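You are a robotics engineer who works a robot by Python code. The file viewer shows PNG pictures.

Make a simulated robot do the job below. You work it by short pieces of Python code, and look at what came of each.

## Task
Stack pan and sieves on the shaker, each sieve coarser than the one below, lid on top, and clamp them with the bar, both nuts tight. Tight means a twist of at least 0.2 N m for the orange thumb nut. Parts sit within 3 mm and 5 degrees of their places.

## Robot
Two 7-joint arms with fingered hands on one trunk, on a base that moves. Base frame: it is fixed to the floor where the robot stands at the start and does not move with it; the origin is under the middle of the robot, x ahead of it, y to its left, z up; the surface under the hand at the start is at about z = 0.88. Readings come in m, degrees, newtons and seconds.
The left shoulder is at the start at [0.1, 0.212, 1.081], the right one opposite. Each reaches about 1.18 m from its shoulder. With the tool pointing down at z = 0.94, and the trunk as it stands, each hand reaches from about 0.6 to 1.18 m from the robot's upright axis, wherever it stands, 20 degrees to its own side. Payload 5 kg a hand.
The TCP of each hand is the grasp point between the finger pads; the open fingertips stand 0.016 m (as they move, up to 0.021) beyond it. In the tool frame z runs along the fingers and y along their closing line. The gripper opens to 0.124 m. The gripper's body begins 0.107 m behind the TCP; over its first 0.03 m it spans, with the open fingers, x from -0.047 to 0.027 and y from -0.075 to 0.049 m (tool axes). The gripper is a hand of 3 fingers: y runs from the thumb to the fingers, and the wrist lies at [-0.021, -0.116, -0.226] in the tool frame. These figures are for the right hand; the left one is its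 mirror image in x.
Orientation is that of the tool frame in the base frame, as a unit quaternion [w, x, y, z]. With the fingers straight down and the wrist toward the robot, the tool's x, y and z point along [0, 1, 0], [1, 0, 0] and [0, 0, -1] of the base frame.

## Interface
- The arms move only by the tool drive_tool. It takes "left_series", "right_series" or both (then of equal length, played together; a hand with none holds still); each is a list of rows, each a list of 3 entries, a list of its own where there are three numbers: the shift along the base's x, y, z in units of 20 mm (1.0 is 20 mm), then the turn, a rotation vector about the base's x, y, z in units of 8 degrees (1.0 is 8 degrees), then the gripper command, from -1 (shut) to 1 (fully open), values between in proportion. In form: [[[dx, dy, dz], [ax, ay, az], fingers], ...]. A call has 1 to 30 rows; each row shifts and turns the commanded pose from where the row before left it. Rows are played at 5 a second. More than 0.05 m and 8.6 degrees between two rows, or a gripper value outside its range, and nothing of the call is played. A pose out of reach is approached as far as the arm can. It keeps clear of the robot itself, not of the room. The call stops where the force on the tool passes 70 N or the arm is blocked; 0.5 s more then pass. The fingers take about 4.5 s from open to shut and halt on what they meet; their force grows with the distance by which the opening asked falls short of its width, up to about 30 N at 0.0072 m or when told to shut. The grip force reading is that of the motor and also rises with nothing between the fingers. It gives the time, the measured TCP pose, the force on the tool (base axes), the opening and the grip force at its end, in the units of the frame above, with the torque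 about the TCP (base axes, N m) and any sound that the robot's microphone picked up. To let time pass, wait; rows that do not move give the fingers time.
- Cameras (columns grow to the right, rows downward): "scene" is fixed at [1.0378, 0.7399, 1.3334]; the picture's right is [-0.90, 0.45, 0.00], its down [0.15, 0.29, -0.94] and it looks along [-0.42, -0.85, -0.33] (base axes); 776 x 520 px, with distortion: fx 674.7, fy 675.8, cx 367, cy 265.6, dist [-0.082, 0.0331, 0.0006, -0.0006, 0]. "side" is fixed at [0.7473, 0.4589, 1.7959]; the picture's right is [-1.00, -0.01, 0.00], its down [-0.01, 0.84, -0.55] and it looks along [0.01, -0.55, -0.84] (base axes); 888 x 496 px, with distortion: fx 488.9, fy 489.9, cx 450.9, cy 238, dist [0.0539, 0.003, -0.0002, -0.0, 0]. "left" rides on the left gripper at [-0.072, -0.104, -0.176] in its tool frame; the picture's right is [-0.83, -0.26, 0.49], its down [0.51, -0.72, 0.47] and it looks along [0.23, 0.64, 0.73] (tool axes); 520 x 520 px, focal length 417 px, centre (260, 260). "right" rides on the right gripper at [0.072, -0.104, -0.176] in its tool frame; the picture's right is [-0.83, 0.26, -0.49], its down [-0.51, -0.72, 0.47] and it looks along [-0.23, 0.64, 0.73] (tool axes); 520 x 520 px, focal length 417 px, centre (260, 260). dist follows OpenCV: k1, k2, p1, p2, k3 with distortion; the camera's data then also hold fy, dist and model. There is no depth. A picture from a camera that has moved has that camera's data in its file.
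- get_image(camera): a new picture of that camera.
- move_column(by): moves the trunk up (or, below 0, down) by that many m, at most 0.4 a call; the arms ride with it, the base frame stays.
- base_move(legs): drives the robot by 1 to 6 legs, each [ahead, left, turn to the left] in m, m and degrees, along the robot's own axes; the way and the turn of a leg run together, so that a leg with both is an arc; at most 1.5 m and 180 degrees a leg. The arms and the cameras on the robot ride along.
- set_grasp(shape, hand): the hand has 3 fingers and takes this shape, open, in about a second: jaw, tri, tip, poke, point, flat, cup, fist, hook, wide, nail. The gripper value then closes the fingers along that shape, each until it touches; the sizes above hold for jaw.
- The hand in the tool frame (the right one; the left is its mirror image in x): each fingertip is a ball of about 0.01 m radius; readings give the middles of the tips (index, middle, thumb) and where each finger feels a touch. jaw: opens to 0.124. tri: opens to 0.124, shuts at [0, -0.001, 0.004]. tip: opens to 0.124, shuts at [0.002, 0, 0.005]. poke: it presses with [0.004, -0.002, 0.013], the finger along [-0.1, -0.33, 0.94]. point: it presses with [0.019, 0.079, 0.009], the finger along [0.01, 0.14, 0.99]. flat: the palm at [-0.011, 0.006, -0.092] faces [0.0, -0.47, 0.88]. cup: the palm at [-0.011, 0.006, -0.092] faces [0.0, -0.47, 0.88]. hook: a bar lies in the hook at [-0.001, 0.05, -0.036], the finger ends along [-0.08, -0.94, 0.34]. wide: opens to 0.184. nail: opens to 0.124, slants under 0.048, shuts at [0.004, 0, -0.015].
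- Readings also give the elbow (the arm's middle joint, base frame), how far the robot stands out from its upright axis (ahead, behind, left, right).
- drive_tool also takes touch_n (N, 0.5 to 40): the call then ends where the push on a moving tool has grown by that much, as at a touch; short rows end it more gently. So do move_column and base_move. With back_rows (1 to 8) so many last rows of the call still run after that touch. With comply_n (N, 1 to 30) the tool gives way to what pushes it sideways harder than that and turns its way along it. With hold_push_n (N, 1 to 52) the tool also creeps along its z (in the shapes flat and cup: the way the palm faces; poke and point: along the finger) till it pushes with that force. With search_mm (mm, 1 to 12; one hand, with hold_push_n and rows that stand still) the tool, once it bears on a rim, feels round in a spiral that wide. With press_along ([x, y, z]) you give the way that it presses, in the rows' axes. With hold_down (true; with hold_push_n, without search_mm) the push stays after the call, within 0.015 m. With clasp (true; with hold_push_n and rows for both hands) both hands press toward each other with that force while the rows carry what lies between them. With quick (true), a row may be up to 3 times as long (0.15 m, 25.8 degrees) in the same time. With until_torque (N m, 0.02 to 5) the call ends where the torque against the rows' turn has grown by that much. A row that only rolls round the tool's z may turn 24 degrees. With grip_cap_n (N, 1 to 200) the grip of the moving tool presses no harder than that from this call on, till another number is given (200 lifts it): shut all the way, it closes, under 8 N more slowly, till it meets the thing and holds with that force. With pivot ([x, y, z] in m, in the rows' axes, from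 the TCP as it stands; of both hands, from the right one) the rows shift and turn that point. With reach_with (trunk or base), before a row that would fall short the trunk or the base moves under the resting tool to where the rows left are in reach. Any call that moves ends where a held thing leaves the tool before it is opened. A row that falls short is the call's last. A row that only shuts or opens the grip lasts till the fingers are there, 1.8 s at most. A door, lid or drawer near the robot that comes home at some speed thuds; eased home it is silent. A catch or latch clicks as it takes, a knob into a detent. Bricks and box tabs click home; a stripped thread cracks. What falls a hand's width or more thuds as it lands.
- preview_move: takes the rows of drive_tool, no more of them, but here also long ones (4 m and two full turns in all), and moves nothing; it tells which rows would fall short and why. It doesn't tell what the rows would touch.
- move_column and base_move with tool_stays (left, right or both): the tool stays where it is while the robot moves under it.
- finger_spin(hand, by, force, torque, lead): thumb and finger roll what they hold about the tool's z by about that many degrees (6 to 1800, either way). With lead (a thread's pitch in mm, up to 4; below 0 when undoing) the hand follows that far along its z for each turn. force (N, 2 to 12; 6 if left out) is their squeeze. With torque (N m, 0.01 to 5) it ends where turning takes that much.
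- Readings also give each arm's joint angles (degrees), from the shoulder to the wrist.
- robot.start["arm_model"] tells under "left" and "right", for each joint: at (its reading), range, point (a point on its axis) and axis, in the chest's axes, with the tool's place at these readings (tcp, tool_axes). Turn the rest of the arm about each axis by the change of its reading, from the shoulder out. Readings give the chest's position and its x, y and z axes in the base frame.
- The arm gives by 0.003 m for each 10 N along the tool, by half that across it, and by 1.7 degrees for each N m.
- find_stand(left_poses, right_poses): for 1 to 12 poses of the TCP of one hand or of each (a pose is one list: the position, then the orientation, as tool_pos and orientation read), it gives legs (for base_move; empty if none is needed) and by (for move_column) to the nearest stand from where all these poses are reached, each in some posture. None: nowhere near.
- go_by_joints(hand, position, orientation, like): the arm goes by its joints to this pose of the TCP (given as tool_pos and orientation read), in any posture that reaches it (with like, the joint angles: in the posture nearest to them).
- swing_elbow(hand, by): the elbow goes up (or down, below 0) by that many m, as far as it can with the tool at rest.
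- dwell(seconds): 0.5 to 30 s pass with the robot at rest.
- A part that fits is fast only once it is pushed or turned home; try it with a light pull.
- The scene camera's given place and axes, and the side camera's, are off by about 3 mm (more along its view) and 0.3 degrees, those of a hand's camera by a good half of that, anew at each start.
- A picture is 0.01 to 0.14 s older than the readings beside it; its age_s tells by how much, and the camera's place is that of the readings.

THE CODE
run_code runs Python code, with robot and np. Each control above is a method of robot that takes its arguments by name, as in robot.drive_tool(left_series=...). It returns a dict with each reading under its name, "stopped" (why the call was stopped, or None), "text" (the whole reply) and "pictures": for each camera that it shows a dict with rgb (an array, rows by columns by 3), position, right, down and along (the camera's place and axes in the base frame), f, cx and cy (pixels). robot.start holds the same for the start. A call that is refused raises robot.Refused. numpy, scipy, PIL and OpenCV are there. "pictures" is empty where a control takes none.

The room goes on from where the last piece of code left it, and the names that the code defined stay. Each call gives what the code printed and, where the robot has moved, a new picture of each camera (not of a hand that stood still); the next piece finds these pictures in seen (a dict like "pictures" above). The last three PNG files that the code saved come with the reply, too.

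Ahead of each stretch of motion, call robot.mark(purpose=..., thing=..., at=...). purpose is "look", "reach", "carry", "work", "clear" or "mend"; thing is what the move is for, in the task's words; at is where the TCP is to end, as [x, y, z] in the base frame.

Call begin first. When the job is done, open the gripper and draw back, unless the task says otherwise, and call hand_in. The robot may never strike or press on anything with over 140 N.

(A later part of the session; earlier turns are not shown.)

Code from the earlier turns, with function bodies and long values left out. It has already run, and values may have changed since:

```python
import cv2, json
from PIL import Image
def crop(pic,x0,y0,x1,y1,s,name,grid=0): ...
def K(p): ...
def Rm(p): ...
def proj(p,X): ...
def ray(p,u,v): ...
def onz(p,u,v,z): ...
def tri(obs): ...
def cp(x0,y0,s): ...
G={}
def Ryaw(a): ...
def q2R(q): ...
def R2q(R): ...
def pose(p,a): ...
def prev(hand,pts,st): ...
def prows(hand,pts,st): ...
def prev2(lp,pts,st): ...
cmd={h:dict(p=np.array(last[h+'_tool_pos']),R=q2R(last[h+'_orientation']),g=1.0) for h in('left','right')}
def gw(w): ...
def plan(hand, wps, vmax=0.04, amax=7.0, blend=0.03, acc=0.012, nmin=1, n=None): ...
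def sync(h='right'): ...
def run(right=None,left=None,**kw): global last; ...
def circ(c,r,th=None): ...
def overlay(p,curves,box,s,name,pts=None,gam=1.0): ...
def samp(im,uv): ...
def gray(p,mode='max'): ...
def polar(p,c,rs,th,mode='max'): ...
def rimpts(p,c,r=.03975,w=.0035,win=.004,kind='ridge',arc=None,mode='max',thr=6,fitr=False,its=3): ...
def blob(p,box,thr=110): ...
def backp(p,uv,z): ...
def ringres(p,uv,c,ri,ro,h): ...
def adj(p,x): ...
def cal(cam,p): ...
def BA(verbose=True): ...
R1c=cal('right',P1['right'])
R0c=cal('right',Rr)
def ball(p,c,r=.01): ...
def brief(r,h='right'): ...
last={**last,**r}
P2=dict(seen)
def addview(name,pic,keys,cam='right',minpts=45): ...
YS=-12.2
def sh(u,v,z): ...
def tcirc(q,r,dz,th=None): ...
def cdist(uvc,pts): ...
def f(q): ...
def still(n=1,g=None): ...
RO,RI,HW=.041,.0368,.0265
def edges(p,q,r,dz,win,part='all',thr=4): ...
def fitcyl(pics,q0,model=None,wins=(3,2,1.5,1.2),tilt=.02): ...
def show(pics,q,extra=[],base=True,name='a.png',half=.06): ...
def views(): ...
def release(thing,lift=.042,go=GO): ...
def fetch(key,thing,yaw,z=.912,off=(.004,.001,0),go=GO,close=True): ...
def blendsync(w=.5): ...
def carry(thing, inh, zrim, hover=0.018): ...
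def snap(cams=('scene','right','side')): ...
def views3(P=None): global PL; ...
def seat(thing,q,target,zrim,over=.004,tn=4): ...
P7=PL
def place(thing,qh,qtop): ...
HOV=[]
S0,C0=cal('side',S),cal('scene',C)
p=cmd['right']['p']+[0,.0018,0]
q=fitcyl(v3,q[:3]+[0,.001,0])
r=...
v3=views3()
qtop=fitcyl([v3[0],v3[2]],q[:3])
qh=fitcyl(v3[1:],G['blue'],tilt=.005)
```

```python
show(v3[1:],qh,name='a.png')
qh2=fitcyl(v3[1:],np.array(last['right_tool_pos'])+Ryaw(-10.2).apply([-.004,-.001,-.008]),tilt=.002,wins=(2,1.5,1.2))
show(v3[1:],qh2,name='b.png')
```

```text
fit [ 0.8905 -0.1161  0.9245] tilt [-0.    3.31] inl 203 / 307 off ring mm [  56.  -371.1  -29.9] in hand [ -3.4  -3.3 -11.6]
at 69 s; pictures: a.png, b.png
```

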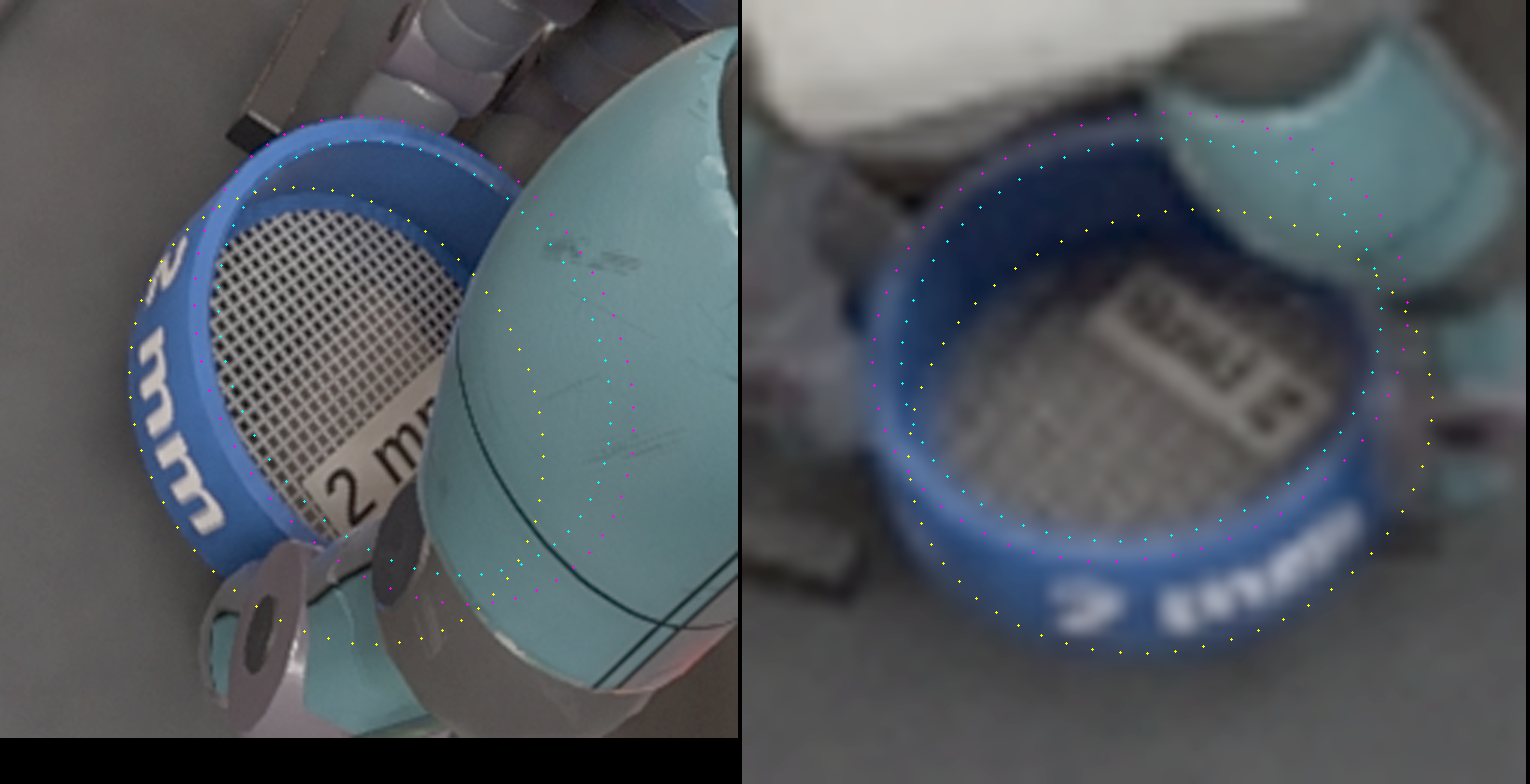

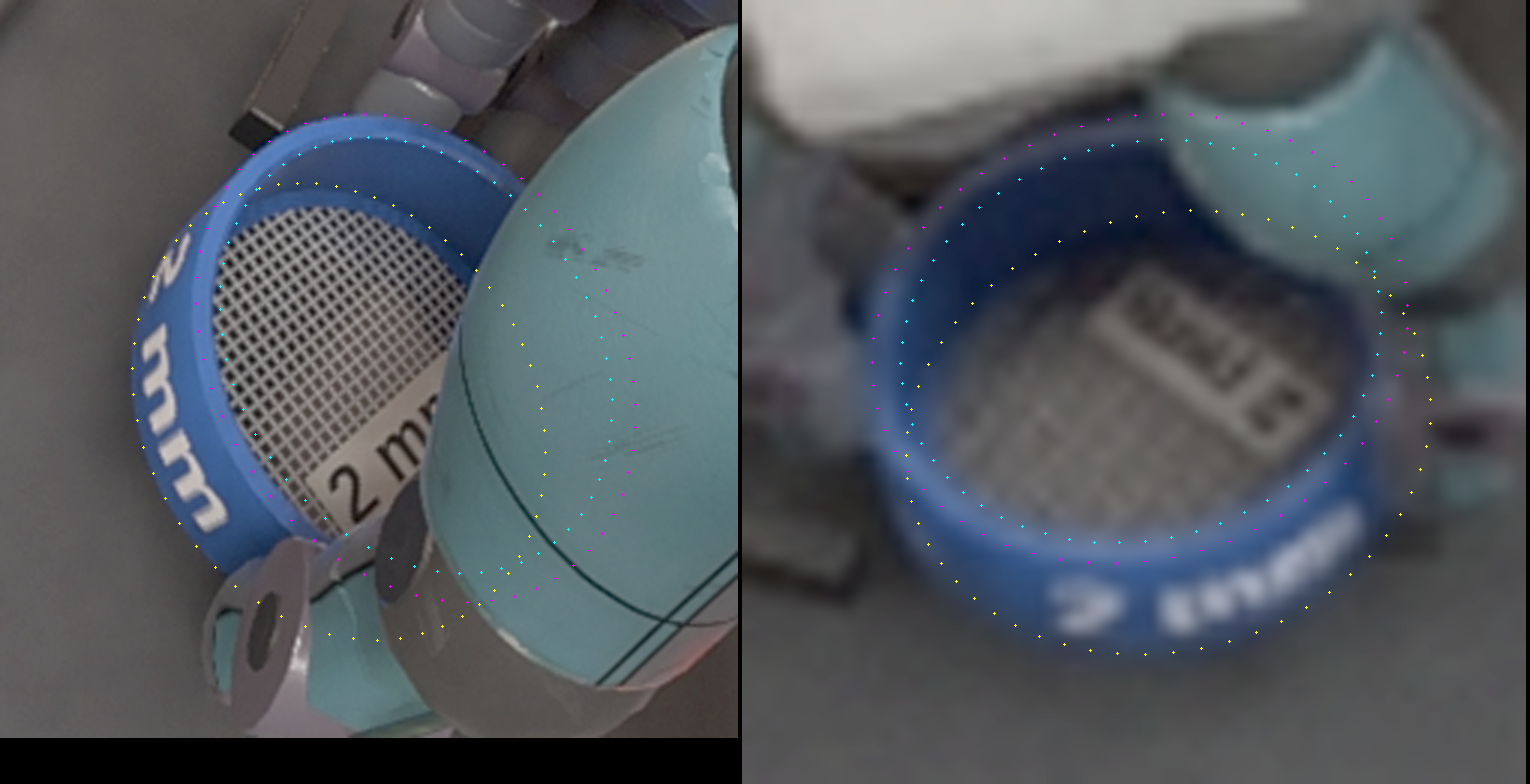

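```python
inh=np.array([-.0035,-.0012,-.0075])
r=carry('2 mm sieve',inh,qtop[2]+.026)
v3=views3();HOV.append((PL,dict(last)))
q=fitcyl(v3,np.array(last['right_tool_pos'])+Ryaw(YS).apply(inh));show(v3[:2],q,[circ(qtop,RO)])
```

```text
19
t 73.6 stop: None | pos [0.8367, 0.2577, 1.0993] ypr [-12.59   0.     0.  ] F [0.1, -0.1, 0.0] T [0.02, 0.01, 0.01] w 0.0745 gf 15.6 elb [0.5445, -0.1378, 1.2484]
    right_touch : [[0.0084, 0.0402, 0.006], [-0.0135, 0.0401, 0.0052], [0.0001, -0.0406, 0.0043]]
fit [0.8346 0.2545 1.1069] tilt [ 0.44 -0.64] inl 350 / 472 off ring mm [  0.1  -0.6 152.4] in hand [-3.6 -1.3 -7.6]
at 74 s; pictures: scene, right, side, a.png
```

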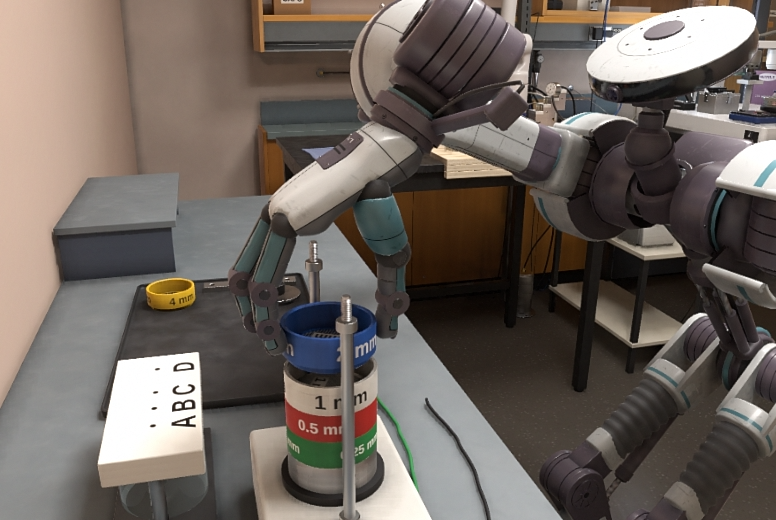

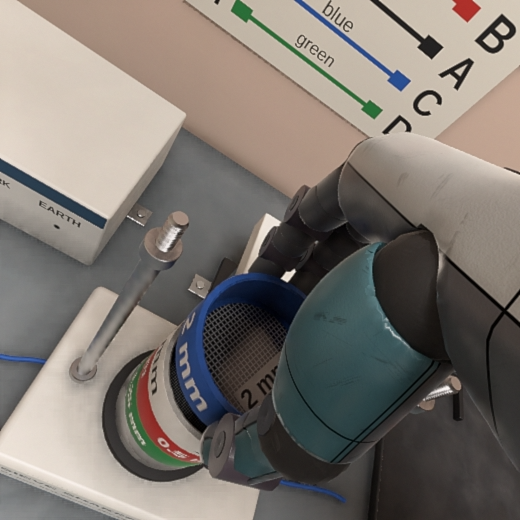

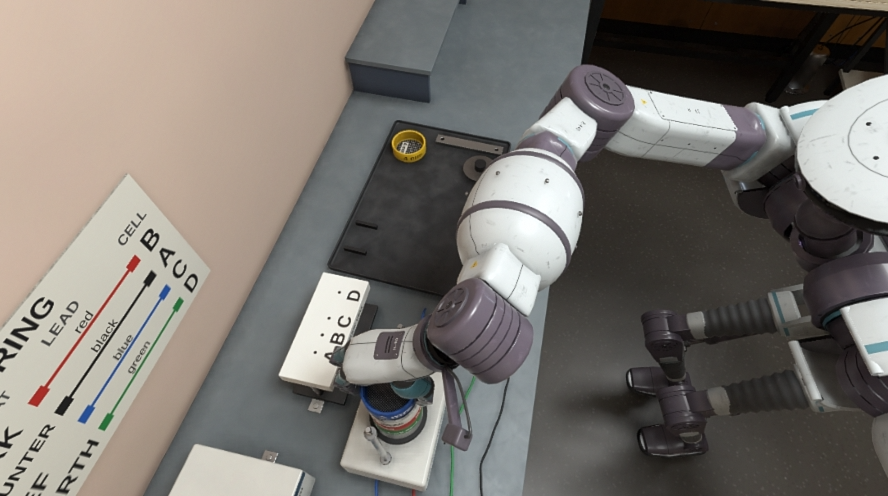

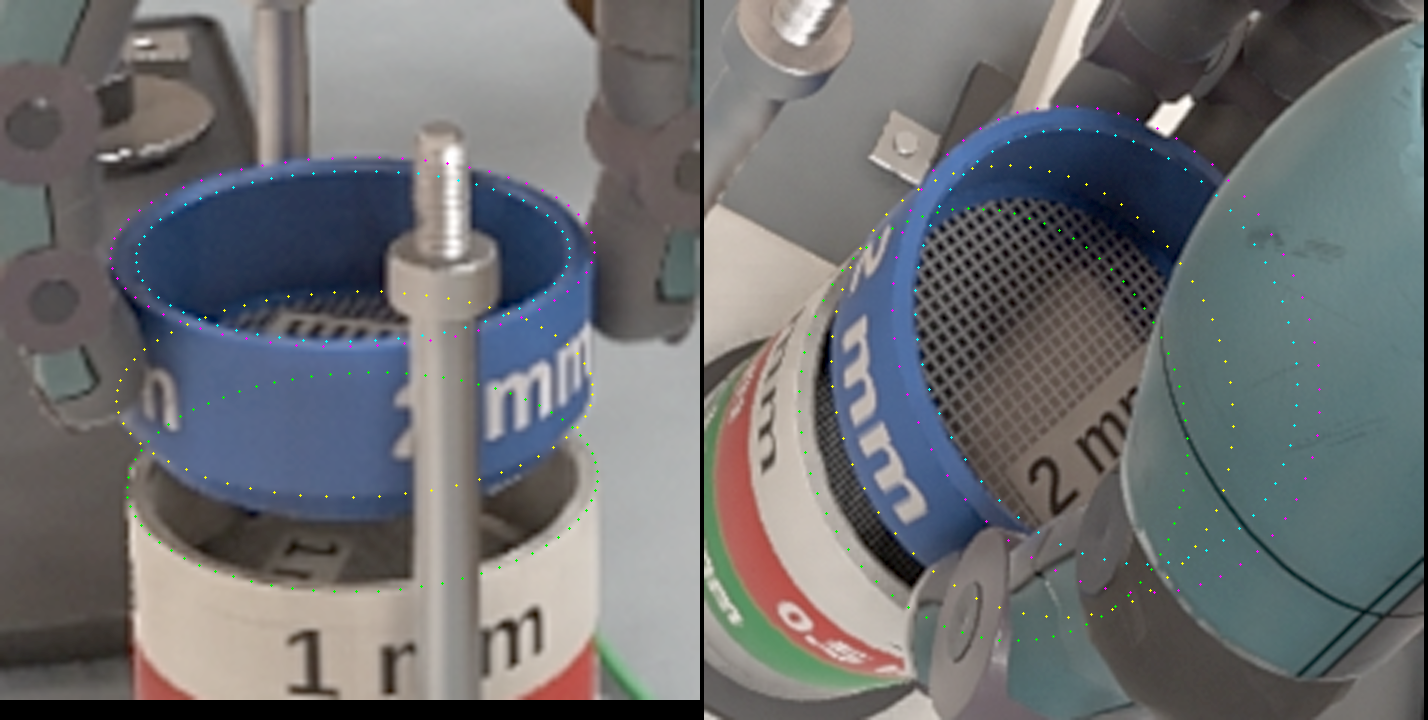

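```python
r=seat('2 mm sieve',q,[.8341,.2546],qtop[2]+.026)
v3=views3();q=fitcyl(v3,np.array(last['right_tool_pos'])+Ryaw(YS).apply(inh));show(v3[:2],q)
```

```text
t 75.8 stop: stopped in row 8 (right hand): the force on the tool changed by as much as was asked; the commanded pose now lies on the row's line, as far along as the tool got | pos [0.8358, 0.2575, 1.0819] ypr [-12.59   0.     0.  ] F [0.5, 0.2, 0.4] T [-0.03, 0.04, -0.01] w 0.0745 gf 15.4 elb [0.5501, -0.1424, 1.2415]
    right_touch : [[0.008, 0.04, 0.0051], [-0.0128, 0.0395, 0.0047], [0.0004, -0.0408, 0.0042]]
    stopped in row 8 (right hand) : the force on the tool changed by as much as was asked; the commanded pose now lies on the row's line, as far along as the tool got
went down 0.01739999999999986 expected 0.01799816542500232
fit [0.8339 0.2543 1.0894] tilt [0. 0.] inl 196 / 427 off ring mm [ -0.6  -0.7 135. ] in hand [-3.5 -1.2 -7.5]
at 76 s; pictures: scene, right, side, a.png
```

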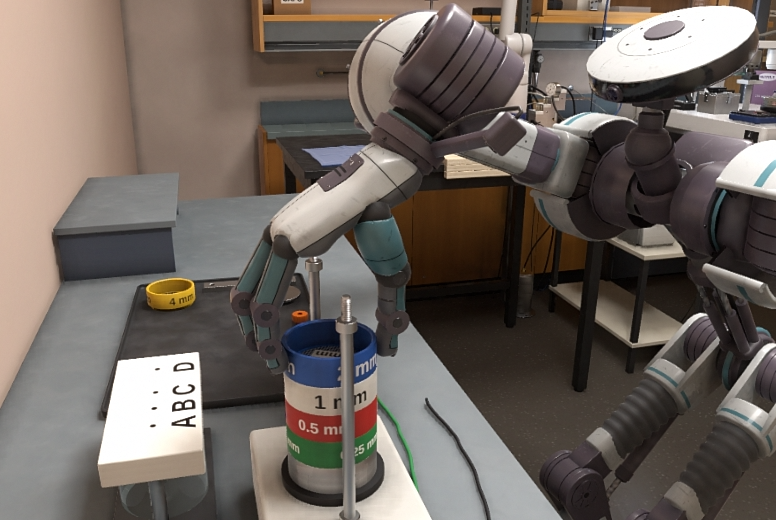

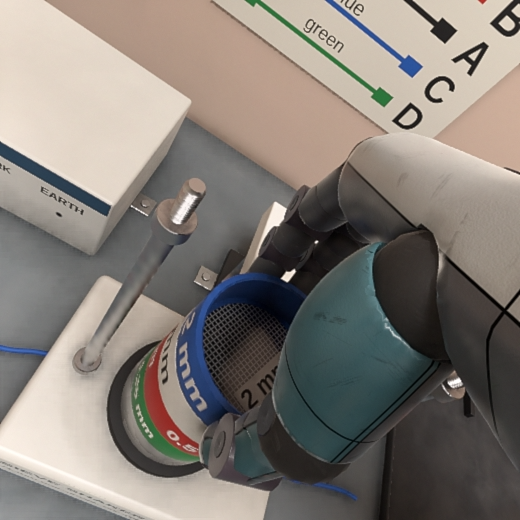

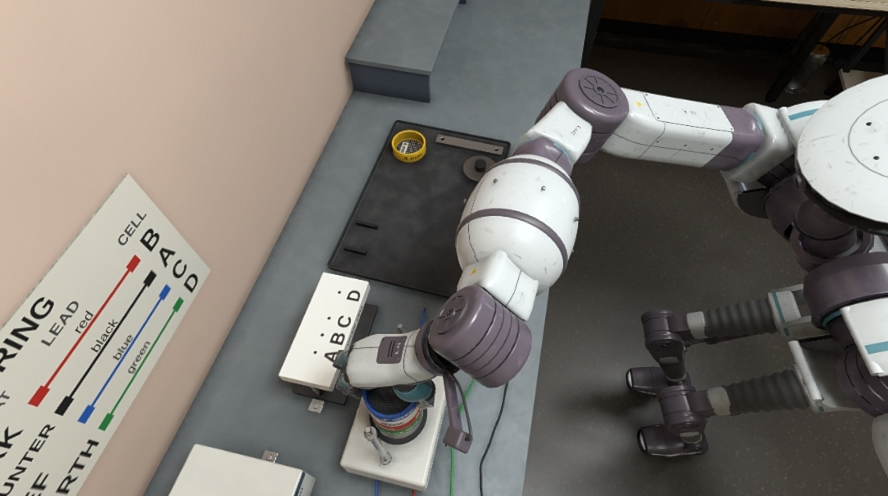

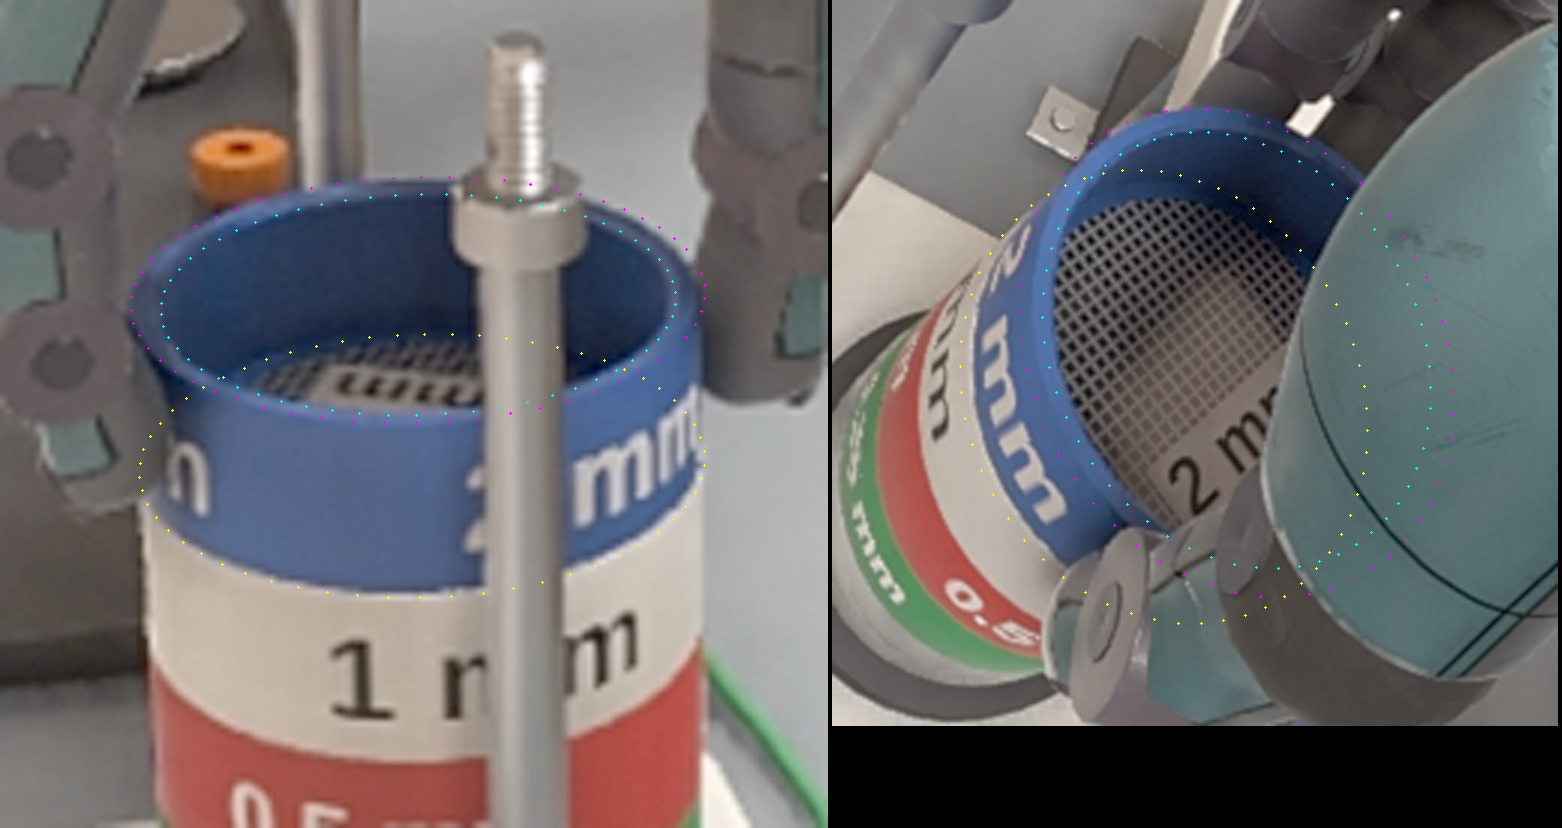

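```python
r=release('2 mm sieve')
blendsync()
if not r['stopped']: r=fetch('yellow','4 mm sieve',35,z=.9125,off=(.004,.002,0))
v3=views3();P10=PL;st10=dict(last)
qtop=fitcyl([v3[0],v3[2]],q[:3])
qh=fitcyl(v3,G['yellow'],tilt=.005)
```

```text
t 78.2 stop: None | pos [0.8359, 0.2566, 1.1246] ypr [-12.59  -0.07   0.09] F [-0.1, 1.0, 0.5] T [0.01, 0.01, 0.01] w 0.1071 gf 0.1 elb [0.5419, -0.1336, 1.2537]
25
t 83.6 stop: None | pos [0.8602, -0.3877, 0.9107] ypr [34.82  0.05  0.1 ] F [1.3, 0.1, 0.2] T [-0.01, -0.02, 0.04] w 0.1071 gf 0.0 elb [0.3579, -0.6143, 1.0866]
t 85.4 stop: None | pos [0.8604, -0.3874, 0.9103] ypr [34.82  0.05  0.1 ] F [0.1, -0.6, -0.3] T [-0.03, 0.01, 0.01] w 0.0731 gf 15.0 elb [0.3579, -0.6143, 1.0866]
    left_mean force : [0.08, 0.15, 0.02]
    right_mean force : [0.06, -0.09, -0.09]
    right_touch : [[0.0074, 0.0367, 0.005], [-0.0152, 0.0374, 0.0052], [-0.0003, -0.0412, 0.0043]]
fit [0.8334 0.2529 1.0888] tilt [ 0.15 -0.16] inl 392 / 441 off ring mm [ -1.1  -2.2 134.4] in hand [ 541.4  343.2 -177.9]
fit [ 0.8607 -0.3946  0.9208] tilt [ 0.08 -0.15] inl 449 / 546 off ring mm [  26.2 -649.6  -33.6] in hand [ -6.   -3.9 -10.6]
at 85 s; pictures: scene, right, side
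```

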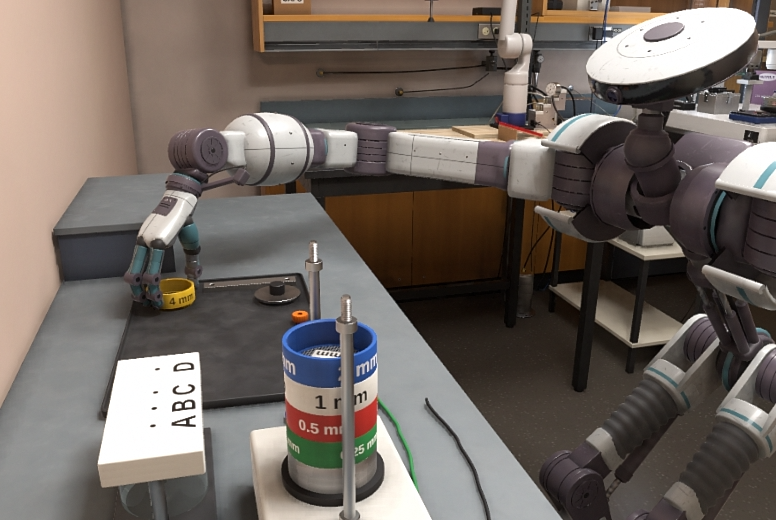

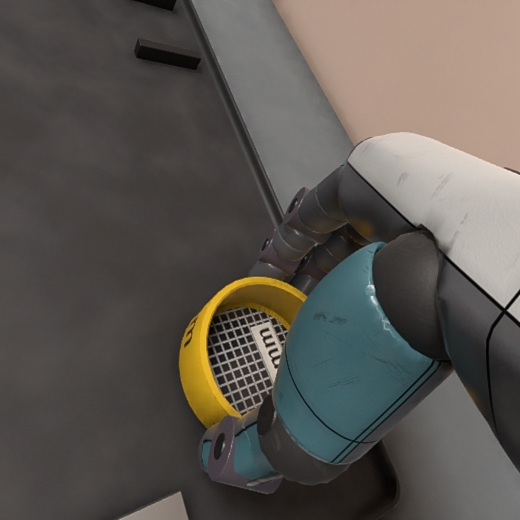

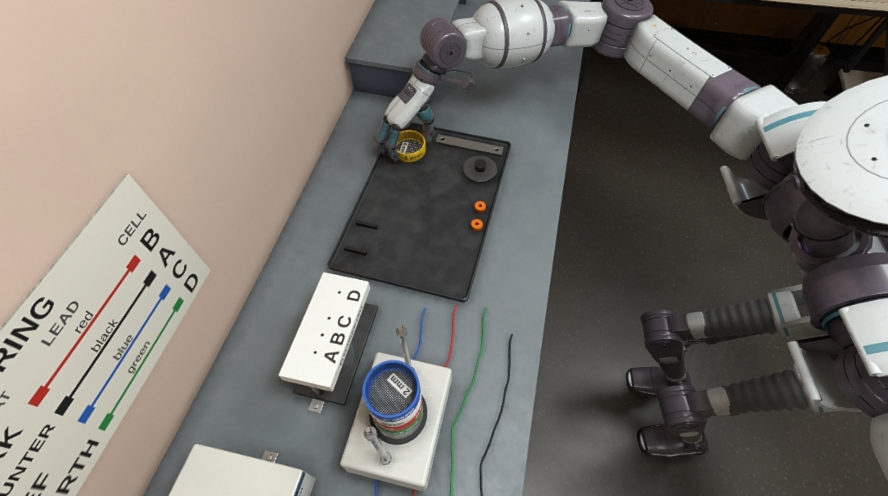

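```python
inh=np.array([-.0052,-.0035,-.009])
r=carry('4 mm sieve',inh,qtop[2]+.026)
v3=views3();HOV.append((PL,dict(last)))
q=fitcyl(v3,np.array(last['right_tool_pos'])+Ryaw(YS).apply(inh));show(v3[:2],q,[circ(qtop,RO)])
def postcurves(s_):
    c=G[f'post{s_}_col'];th=np.linspace(0,2*np.pi,41)
    return [circ(c,.008,th),circ(c-[0,0,.008],.008,th),circ(G[f'post{s_}_top'],.003,th)]
def tile(items,name,size=380,half=.022,gam=.8,cols=4):
    ims=[]
    for p,c,cs in items:
        u,v=proj(p,c)[0];h=max(int(half*p['f']/((c-p['position'])@p['along'])),6);s=max(1,size//(2*h))
        im=overlay(p,cs,(int(u)-h,int(v)-h,int(u)+h,int(v)+h),s,None,gam=gam)[:size,:size]
        ims.append(np.pad(im,((0,size+2-im.shape[0]),(0,size+2-im.shape[1]),(0,0))))
    while len(ims)%cols: ims.append(ims[0]*0)
    Image.fromarray(np.vstack([np.hstack(ims[i:i+cols]) for i in range(0,len(ims),cols)])).save(name)
it=[(p,G[f'post{s_}_col']+[0,0,.005],postcurves(s_)) for p in(S0,C0) for s_ in'LR']+[(cal('right',h[0]['right']),G['postL_col']+[0,0,.005],postcurves('L')) for h in HOV[1:]]+[(v3[1],G['postR_col']+[0,0,.005],postcurves('R'))]
tile(it,'b.png')
```

```text
24
t 90.6 stop: None | pos [0.8402, 0.2598, 1.1244] ypr [-12.34   0.     0.  ] F [-0.5, 0.2, -1.0] T [0.02, 0.0, 0.01] w 0.073 gf 15.0 elb [0.5355, -0.1284, 1.268]
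    right_touch : [[0.0065, 0.0373, 0.0049], [-0.0134, 0.0381, 0.0047], [-0.0014, -0.042, 0.0035]]
fit [0.8344 0.2552 1.1332] tilt [ 0.53 -0.73] inl 254 / 418 off ring mm [ -0.    0.2 178.7] in hand [-5.7 -4.6 -8.8]
at 91 s; pictures: scene, right, side, a.png, b.png
```

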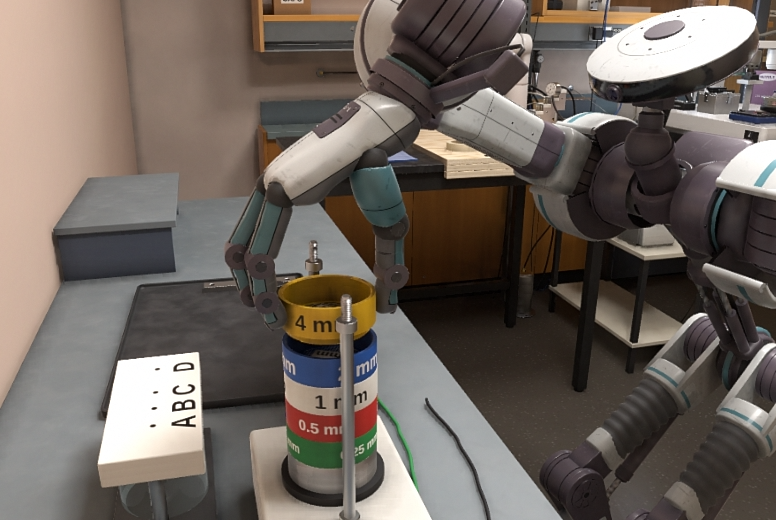

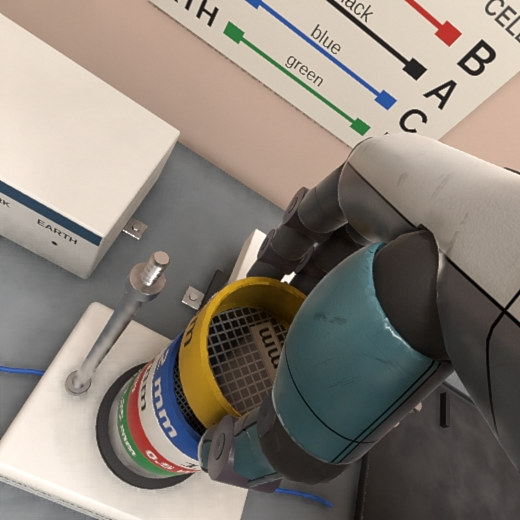

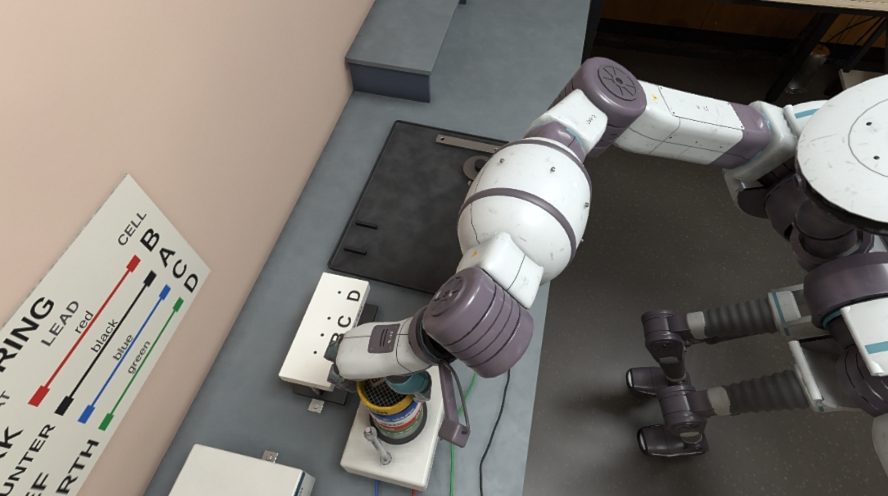

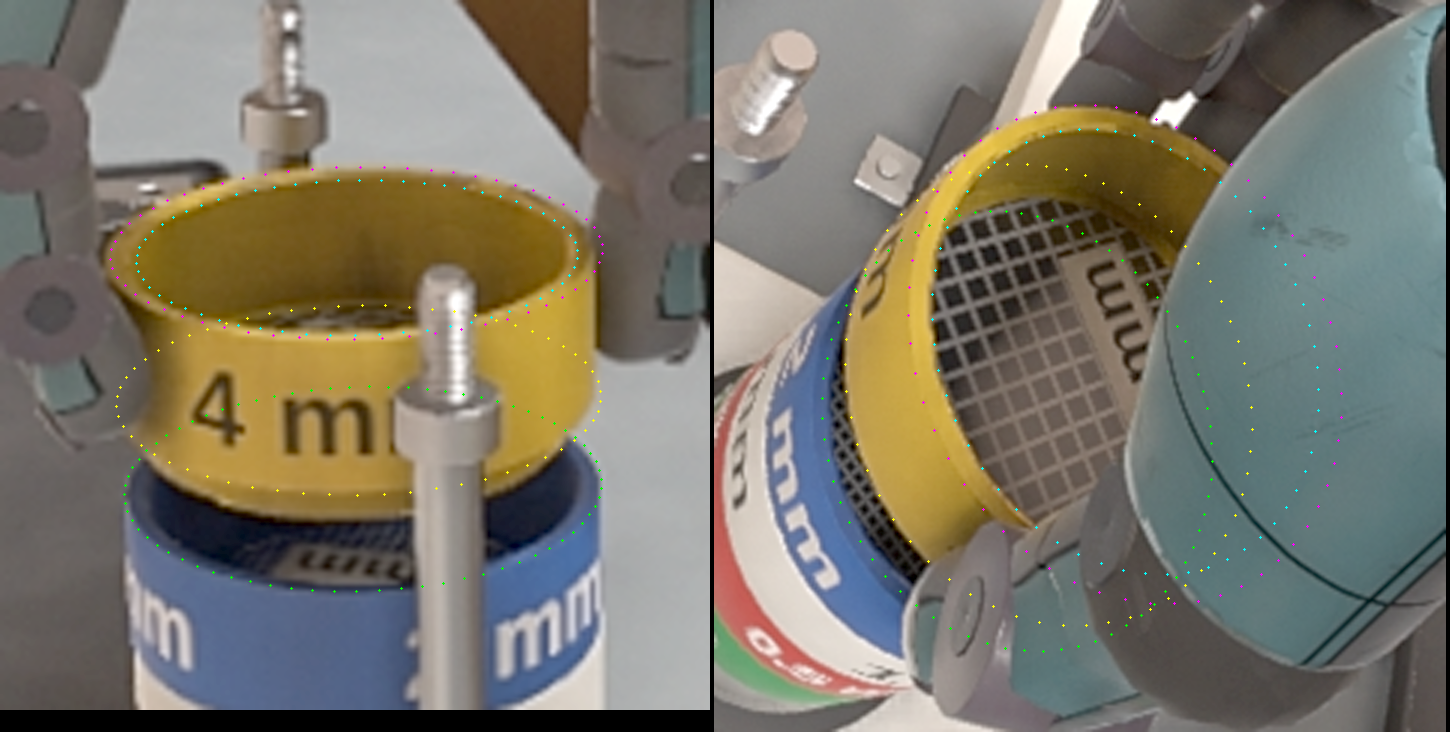

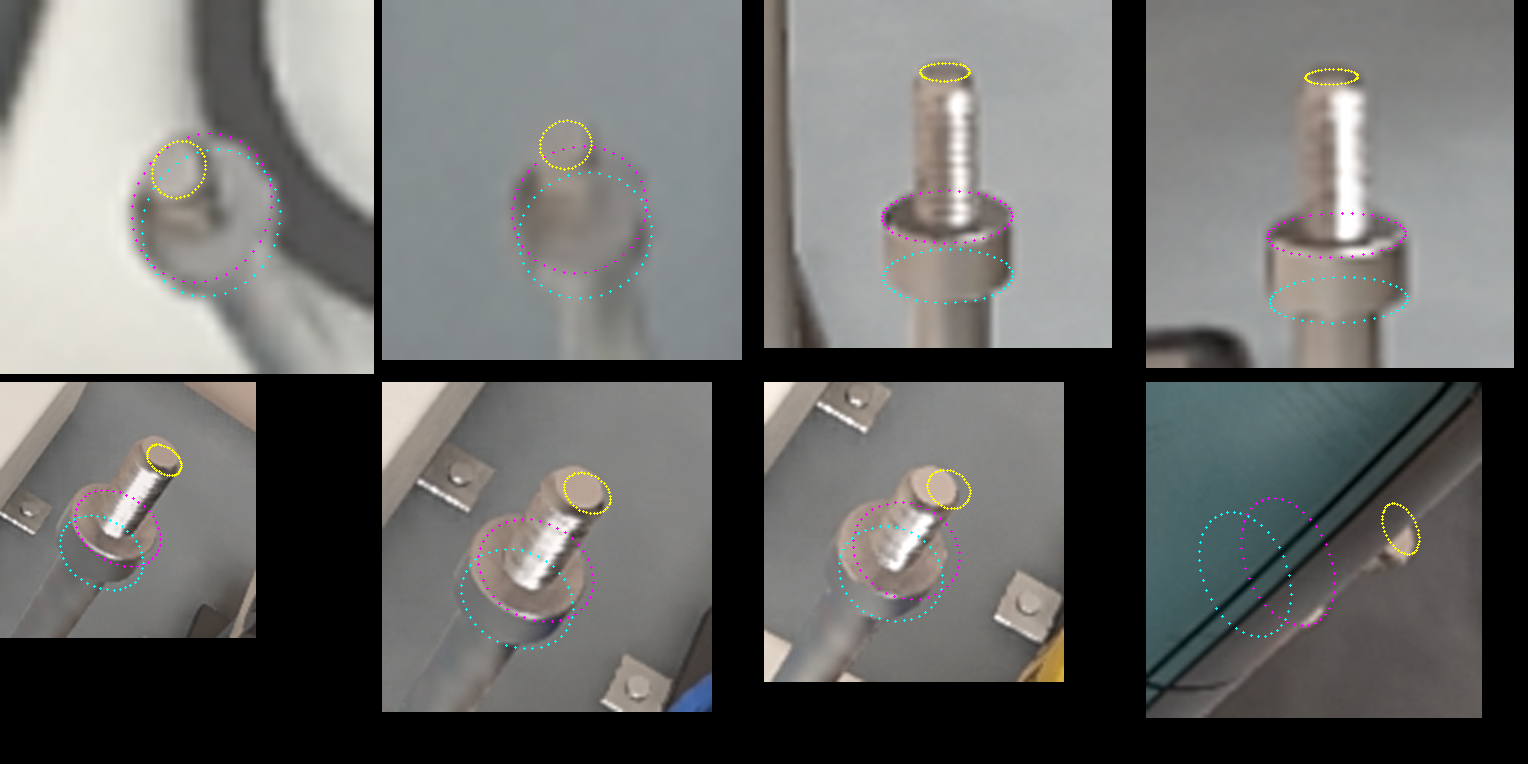

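```python
from scipy.optimize import minimize
def gradim(p,sig):
    im=255*(p['rgb'].astype(np.float32)/255)**.7;im=cv2.GaussianBlur(im,(0,0),sig)
    return np.gradient(im,axis=1),np.gradient(im,axis=0)
def arc(p,c,r,part,n=40,span=85):
    a0=np.arctan2(p['position'][1]-c[1],p['position'][0]-c[0])
    th={'all':np.linspace(0,2*np.pi,n),'near':a0+np.radians(np.linspace(-span,span,n)),'far':a0+np.pi+np.radians(np.linspace(-span,span,n))}[part]
    return circ(c,r,th)
def escore(p,gr,curves,d=0):
    s=0
    for cv in curves:
        uv=proj(p,cv+d);t=np.gradient(uv,axis=0);t/=np.linalg.norm(t,axis=1)[:,None]+1e-9
        m=np.sqrt(sum((samp(gr[0][...,c],uv)*t[:,1]-samp(gr[1][...,c],uv)*t[:,0])**2 for c in range(3)))
        s+=np.sqrt(np.nan_to_num(m)+1).sum()
    return s
def anchor(p,curves=None):
    c=G['postL_col']
    curves=curves or [arc(p,G['postL_top']+[0,0,.0005],.0031,'all',24),arc(p,c,.008,'all',50),arc(p,c-[0,0,.0078],.008,'near',25),arc(p,G['ring']-[0,0,.0033],.048,'near',30),arc(p,G['postL_base'],.008,'near',15)]
    g1,g2=gradim(p,1.2),gradim(p,.7);gs=np.arange(-3,3.1,.5)
    b=max((escore(p,g1,curves,np.array([x,y,0])*1e-3),x,y) for x in gs for y in gs)
    s=minimize(lambda d:-escore(p,g2,curves,d*1e-3)+1.5*(d@d),[b[1],b[2],0],method='Powell',options=dict(xtol=.02))
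    print('anchor mm',np.round(-s.x,1));return {**p,'position':p['position']-s.x*1e-3}
def fitlevel(pics,c0,model=None,rng=3,verbose=True):
    model=model or [(RO,-.0004,'far'),(RI,-.0008,'near'),(RI,-.001,'far'),(RO,-HW,'near')]
    c0=np.array(c0[:3],float);cvs=[[arc(p,c0+[0,0,dz],r,part,50) for r,dz,part in model] for p in pics];x=np.zeros(3)
    for sig in(1.3,.7):
        gr=[gradim(p,sig) for p in pics];f=lambda d:-sum(escore(p,g,cv,d*1e-3) for p,g,cv in zip(pics,gr,cvs))
        if sig>1 and rng: x=min((np.array([a,b,c]) for a in np.arange(-rng,rng+.1,1.) for b in np.arange(-rng,rng+.1,1.) for c in(-1.5,0,1.5)),key=f)
        x=minimize(f,x,method='Nelder-Mead',options=dict(xatol=.03,fatol=.05,initial_simplex=np.vstack([x,x+np.eye(3)*.6]))).x
    c=c0+x*1e-3
    if verbose: print('level fit',c,'off axis mm',np.round((c-G['ring'])[:2]*1e3,1))
    return np.r_[c,0,0]
Ra=anchor(v3[1])
qy=fitlevel([v3[0],Ra,v3[2]],q)
for z in(1.0888,1.0629,1.0369,1.011,.9845):
    fitlevel([v3[0],Ra],[.834,.254,z],model=[(RO,-.026,'near')]+([(RO,0,'near')] if z<1.08 else []))
show([v3[0],Ra],qy,postcurves('L')+[circ(qtop,RO)],half=.075)
```

```text
anchor mm [ 0.8 -2.3 -0.4]
level fit [0.8353 0.2533 1.1329] off axis mm [ 0.9 -1.8]
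level fit [0.8335 0.2527 1.0888] off axis mm [-1.  -2.4]
level fit [0.8332 0.2529 1.0626] off axis mm [-1.2 -2.1]
level fit [0.8332 0.2537 1.0367] off axis mm [-1.3 -1.4]
level fit [0.8335 0.2539 1.0107] off axis mm [-1.  -1.2]
level fit [0.8342 0.2547 0.9853] off axis mm [-0.3 -0.4]
at 91 s; pictures: a.png
```

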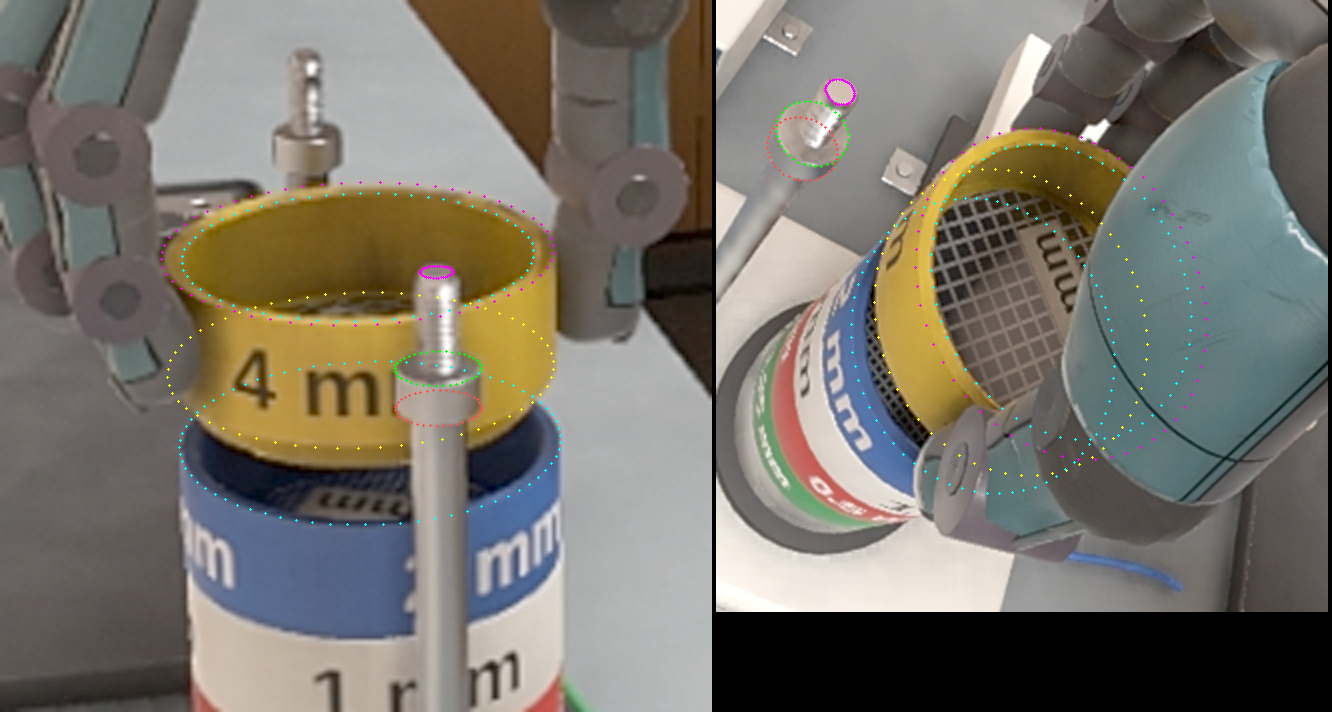

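```python
r=seat('4 mm sieve',qy,[.8337,.2533],1.0888+.026)
def stackfit(n):
    global v3,Ra
    v3=views3();Ra=anchor(v3[1]);zs=[.9848+.026*i for i in range(n)]
    qy=fitlevel([v3[0],Ra,v3[2]],[.834,.254,zs[-1]])
    for z in zs[-2::-1]: fitlevel([v3[0],Ra],[.834,.254,z],model=[(RO,-.026,'near'),(RO,0,'near')],rng=2)
    return qy
qy=stackfit(6)
if abs(qy[2]-1.1148)<.001:
    d=np.r_[G['ring'][:2]+[.0003,.0008]-qy[:2],0];print(d)
    p=cmd['right']['p']+d;robot.mark(purpose='carry',thing='4 mm sieve',at=p.tolist())
    r=run(plan('right',[(p,cmd['right']['R'],cmd['right']['g'])],n=3),touch_n=4)
    qy=stackfit(6)
show([v3[0],Ra],qy,postcurves('L'),half=.075)
```

```text
t 92.8 stop: stopped in row 8 (right hand): the force on the tool changed by as much as was asked; the commanded pose now lies on the row's line, as far along as the tool got | pos [0.8384, 0.2589, 1.1051] ypr [-12.34   0.     0.  ] F [0.4, -0.3, 0.2] T [-0.02, 0.0, 0.01] w 0.0731 gf 14.4 elb [0.5404, -0.1348, 1.2608]
    right_touch : [[0.0074, 0.0365, 0.0046], [-0.0138, 0.0376, 0.005], [-0.0008, -0.0419, 0.004]]
    stopped in row 8 (right hand) : the force on the tool changed by as much as was asked; the commanded pose now lies on the row's line, as far along as the tool got
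went down 0.019300000000000095 expected 0.018050064734763227
anchor mm [ 0.1 -0.9 -0.1]
level fit [0.8333 0.2532 1.1145] off axis mm [-1.2 -1.9]
level fit [0.8331 0.2527 1.0882] off axis mm [-1.3 -2.4]
level fit [0.8329 0.2527 1.0623] off axis mm [-1.6 -2.3]
level fit [0.8331 0.2534 1.0364] off axis mm [-1.4 -1.6]
level fit [0.8335 0.2535 1.0105] off axis mm [-1.  -1.5]
level fit [0.8339 0.2541 0.9849] off axis mm [-0.5 -1. ]
[0.0015 0.0027 0.    ]
t 93.9 stop: None | pos [0.8395, 0.262, 1.1061] ypr [-12.34   0.     0.  ] F [-0.9, -0.3, 0.0] T [-0.01, 0.05, -0.04] w 0.0731 gf 15.1 elb [0.5371, -0.13, 1.2585]
    right_touch : [[0.0075, 0.0372, 0.0053], [-0.0142, 0.0382, 0.0053], [-0.0014, -0.0417, 0.0043]]
anchor mm [ 0.  -2.3 -0.7]
level fit [0.8346 0.2555 1.1145] off axis mm [0.2 0.4]
level fit [0.8345 0.255  1.0882] off axis mm [ 0. -0.]
level fit [0.8339 0.2547 1.0623] off axis mm [-0.5 -0.4]
level fit [0.8336 0.2544 1.0362] off axis mm [-0.9 -0.6]
level fit [0.8339 0.2543 1.011 ] off axis mm [-0.6 -0.8]
level fit [0.8341 0.2544 0.9851] off axis mm [-0.4 -0.6]
at 94 s; pictures: scene, right, side, a.png
```

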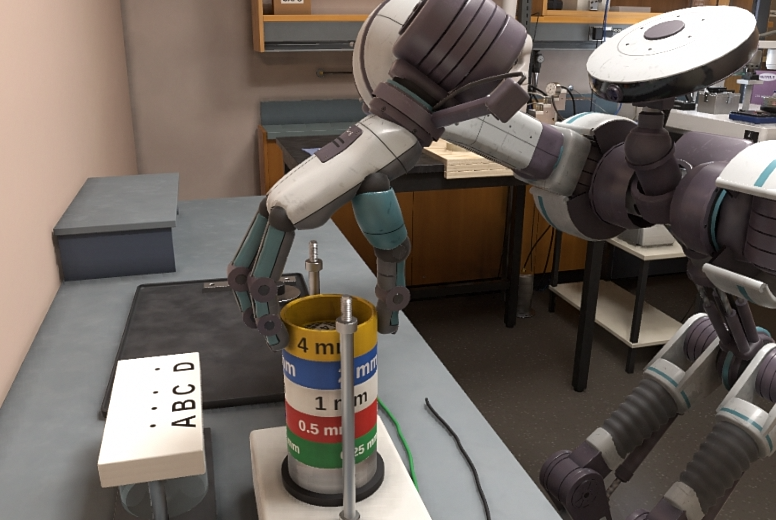

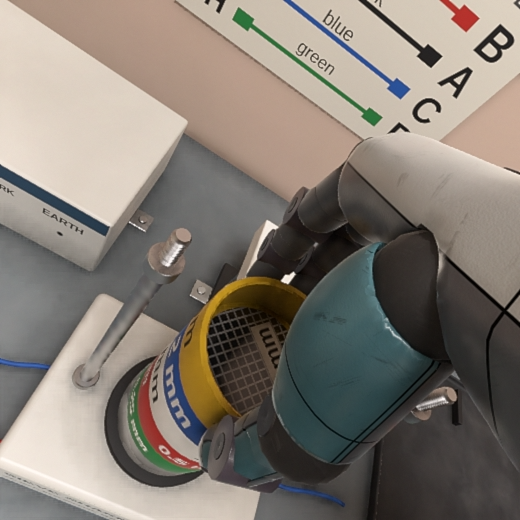

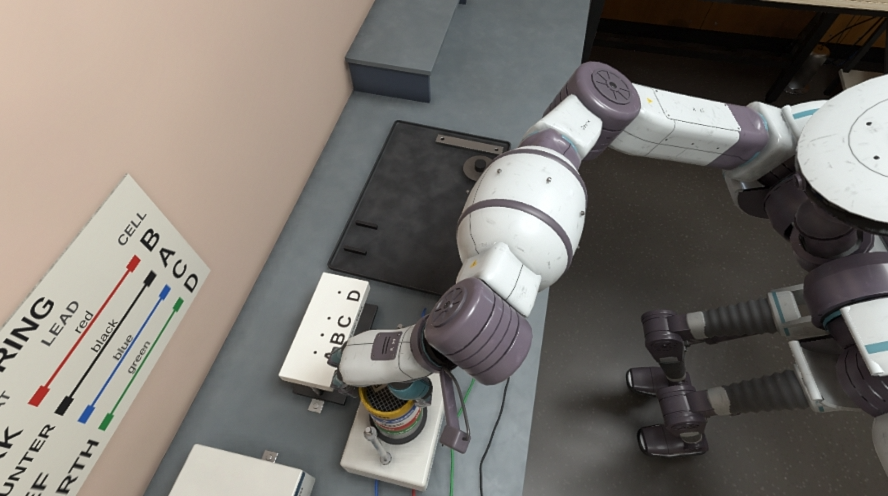

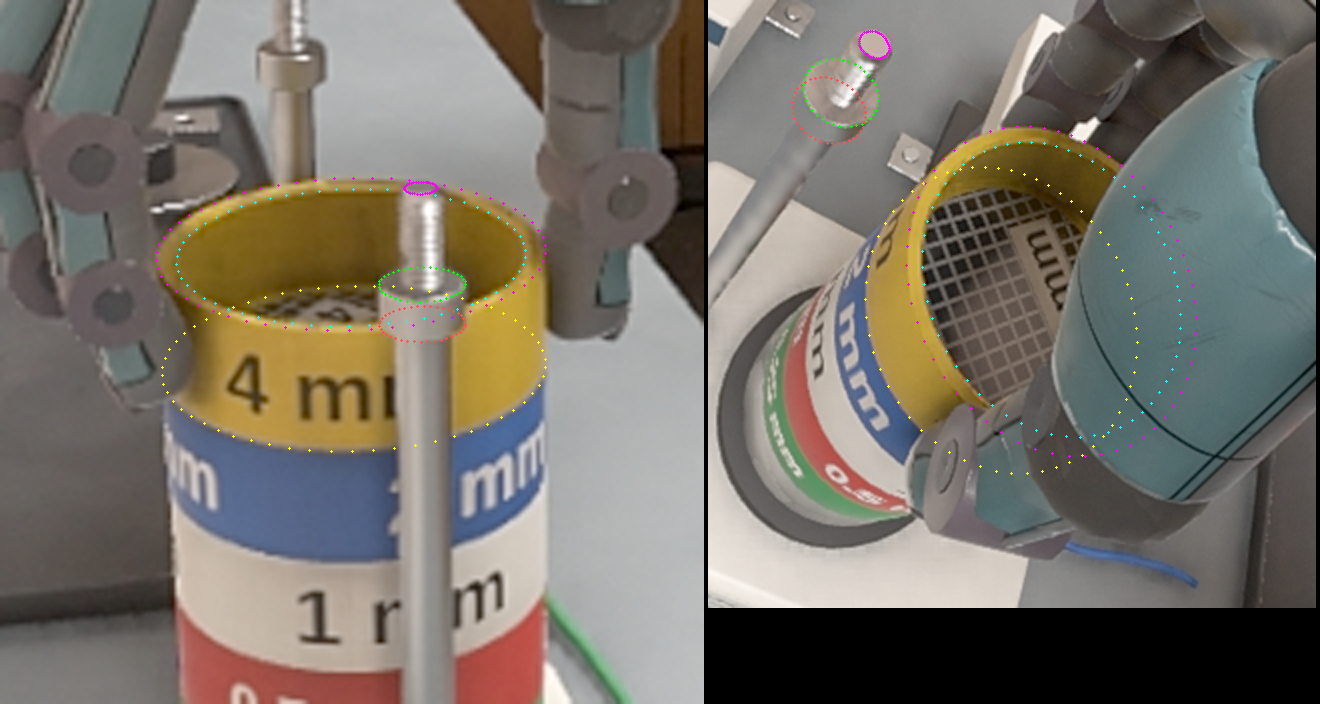

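```python
P11=PL
R2c=cal('right',P2['right']);R7c=cal('right',P7['right'])
def fitpar(pics,curvefn,x0,step):
    x=np.array(x0,float);step=np.array(step,float)
    for sig in(1.4,.7):
        gr=[gradim(p,sig) for p in pics];f=lambda y:-sum(escore(p,g,curvefn(p,y*step)) for p,g in zip(pics,gr))
        y=x/step;x=minimize(f,y,method='Nelder-Mead',options=dict(xatol=.03,fatol=.05,maxfev=700,initial_simplex=np.vstack([y,y+np.eye(len(y))]))).x*step
    return x
def lidc(p,x): return [arc(p,x[:3],x[3],'all',40),arc(p,x[:3]-[0,0,x[4]],x[3],'near',20),arc(p,x[:3]-[0,0,x[4]],x[5],'all',70)]
xl=fitpar([S0,C0,R0c,R1c,R2c],lidc,np.r_[G['knob'],.013,.018,.041],[.001]*6);print('lid',xl)
tile([(p,xl[:3]-[0,0,.012],lidc(p,xl)) for p in(S0,C0,R0c,R2c)],'a.png',size=600,half=.05,cols=2)
def nutc(p,x): return [arc(p,x[:3],x[3],'all',40),arc(p,x[:3]-[0,0,x[4]],x[3],'near',20),arc(p,x[:3],x[5],'all',20)]
xn=[fitpar([S0,C0,R7c],nutc,np.r_[G[k],.0135,.012,.004],[.0007]*6) for k in('nut1','nut2')];print(xn)
tile([(p,x[:3]-[0,0,.005],nutc(p,x)) for x in xn for p in(S0,C0,R7c)],'b.png',size=480,half=.025,cols=3)
crop(P2['right'],230,440,400,520,6,'c.png')
```

```text
lid [ 0.685  -0.3321  0.9158  0.0139  0.0172  0.0407]
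[array([ 0.6866, -0.2164,  0.9032,  0.0127,  0.0123,  0.0042]), array([ 0.6949, -0.1657,  0.9029,  0.0126,  0.0002,  0.0042])]
at 94 s; pictures: a.png, b.png, c.png
```

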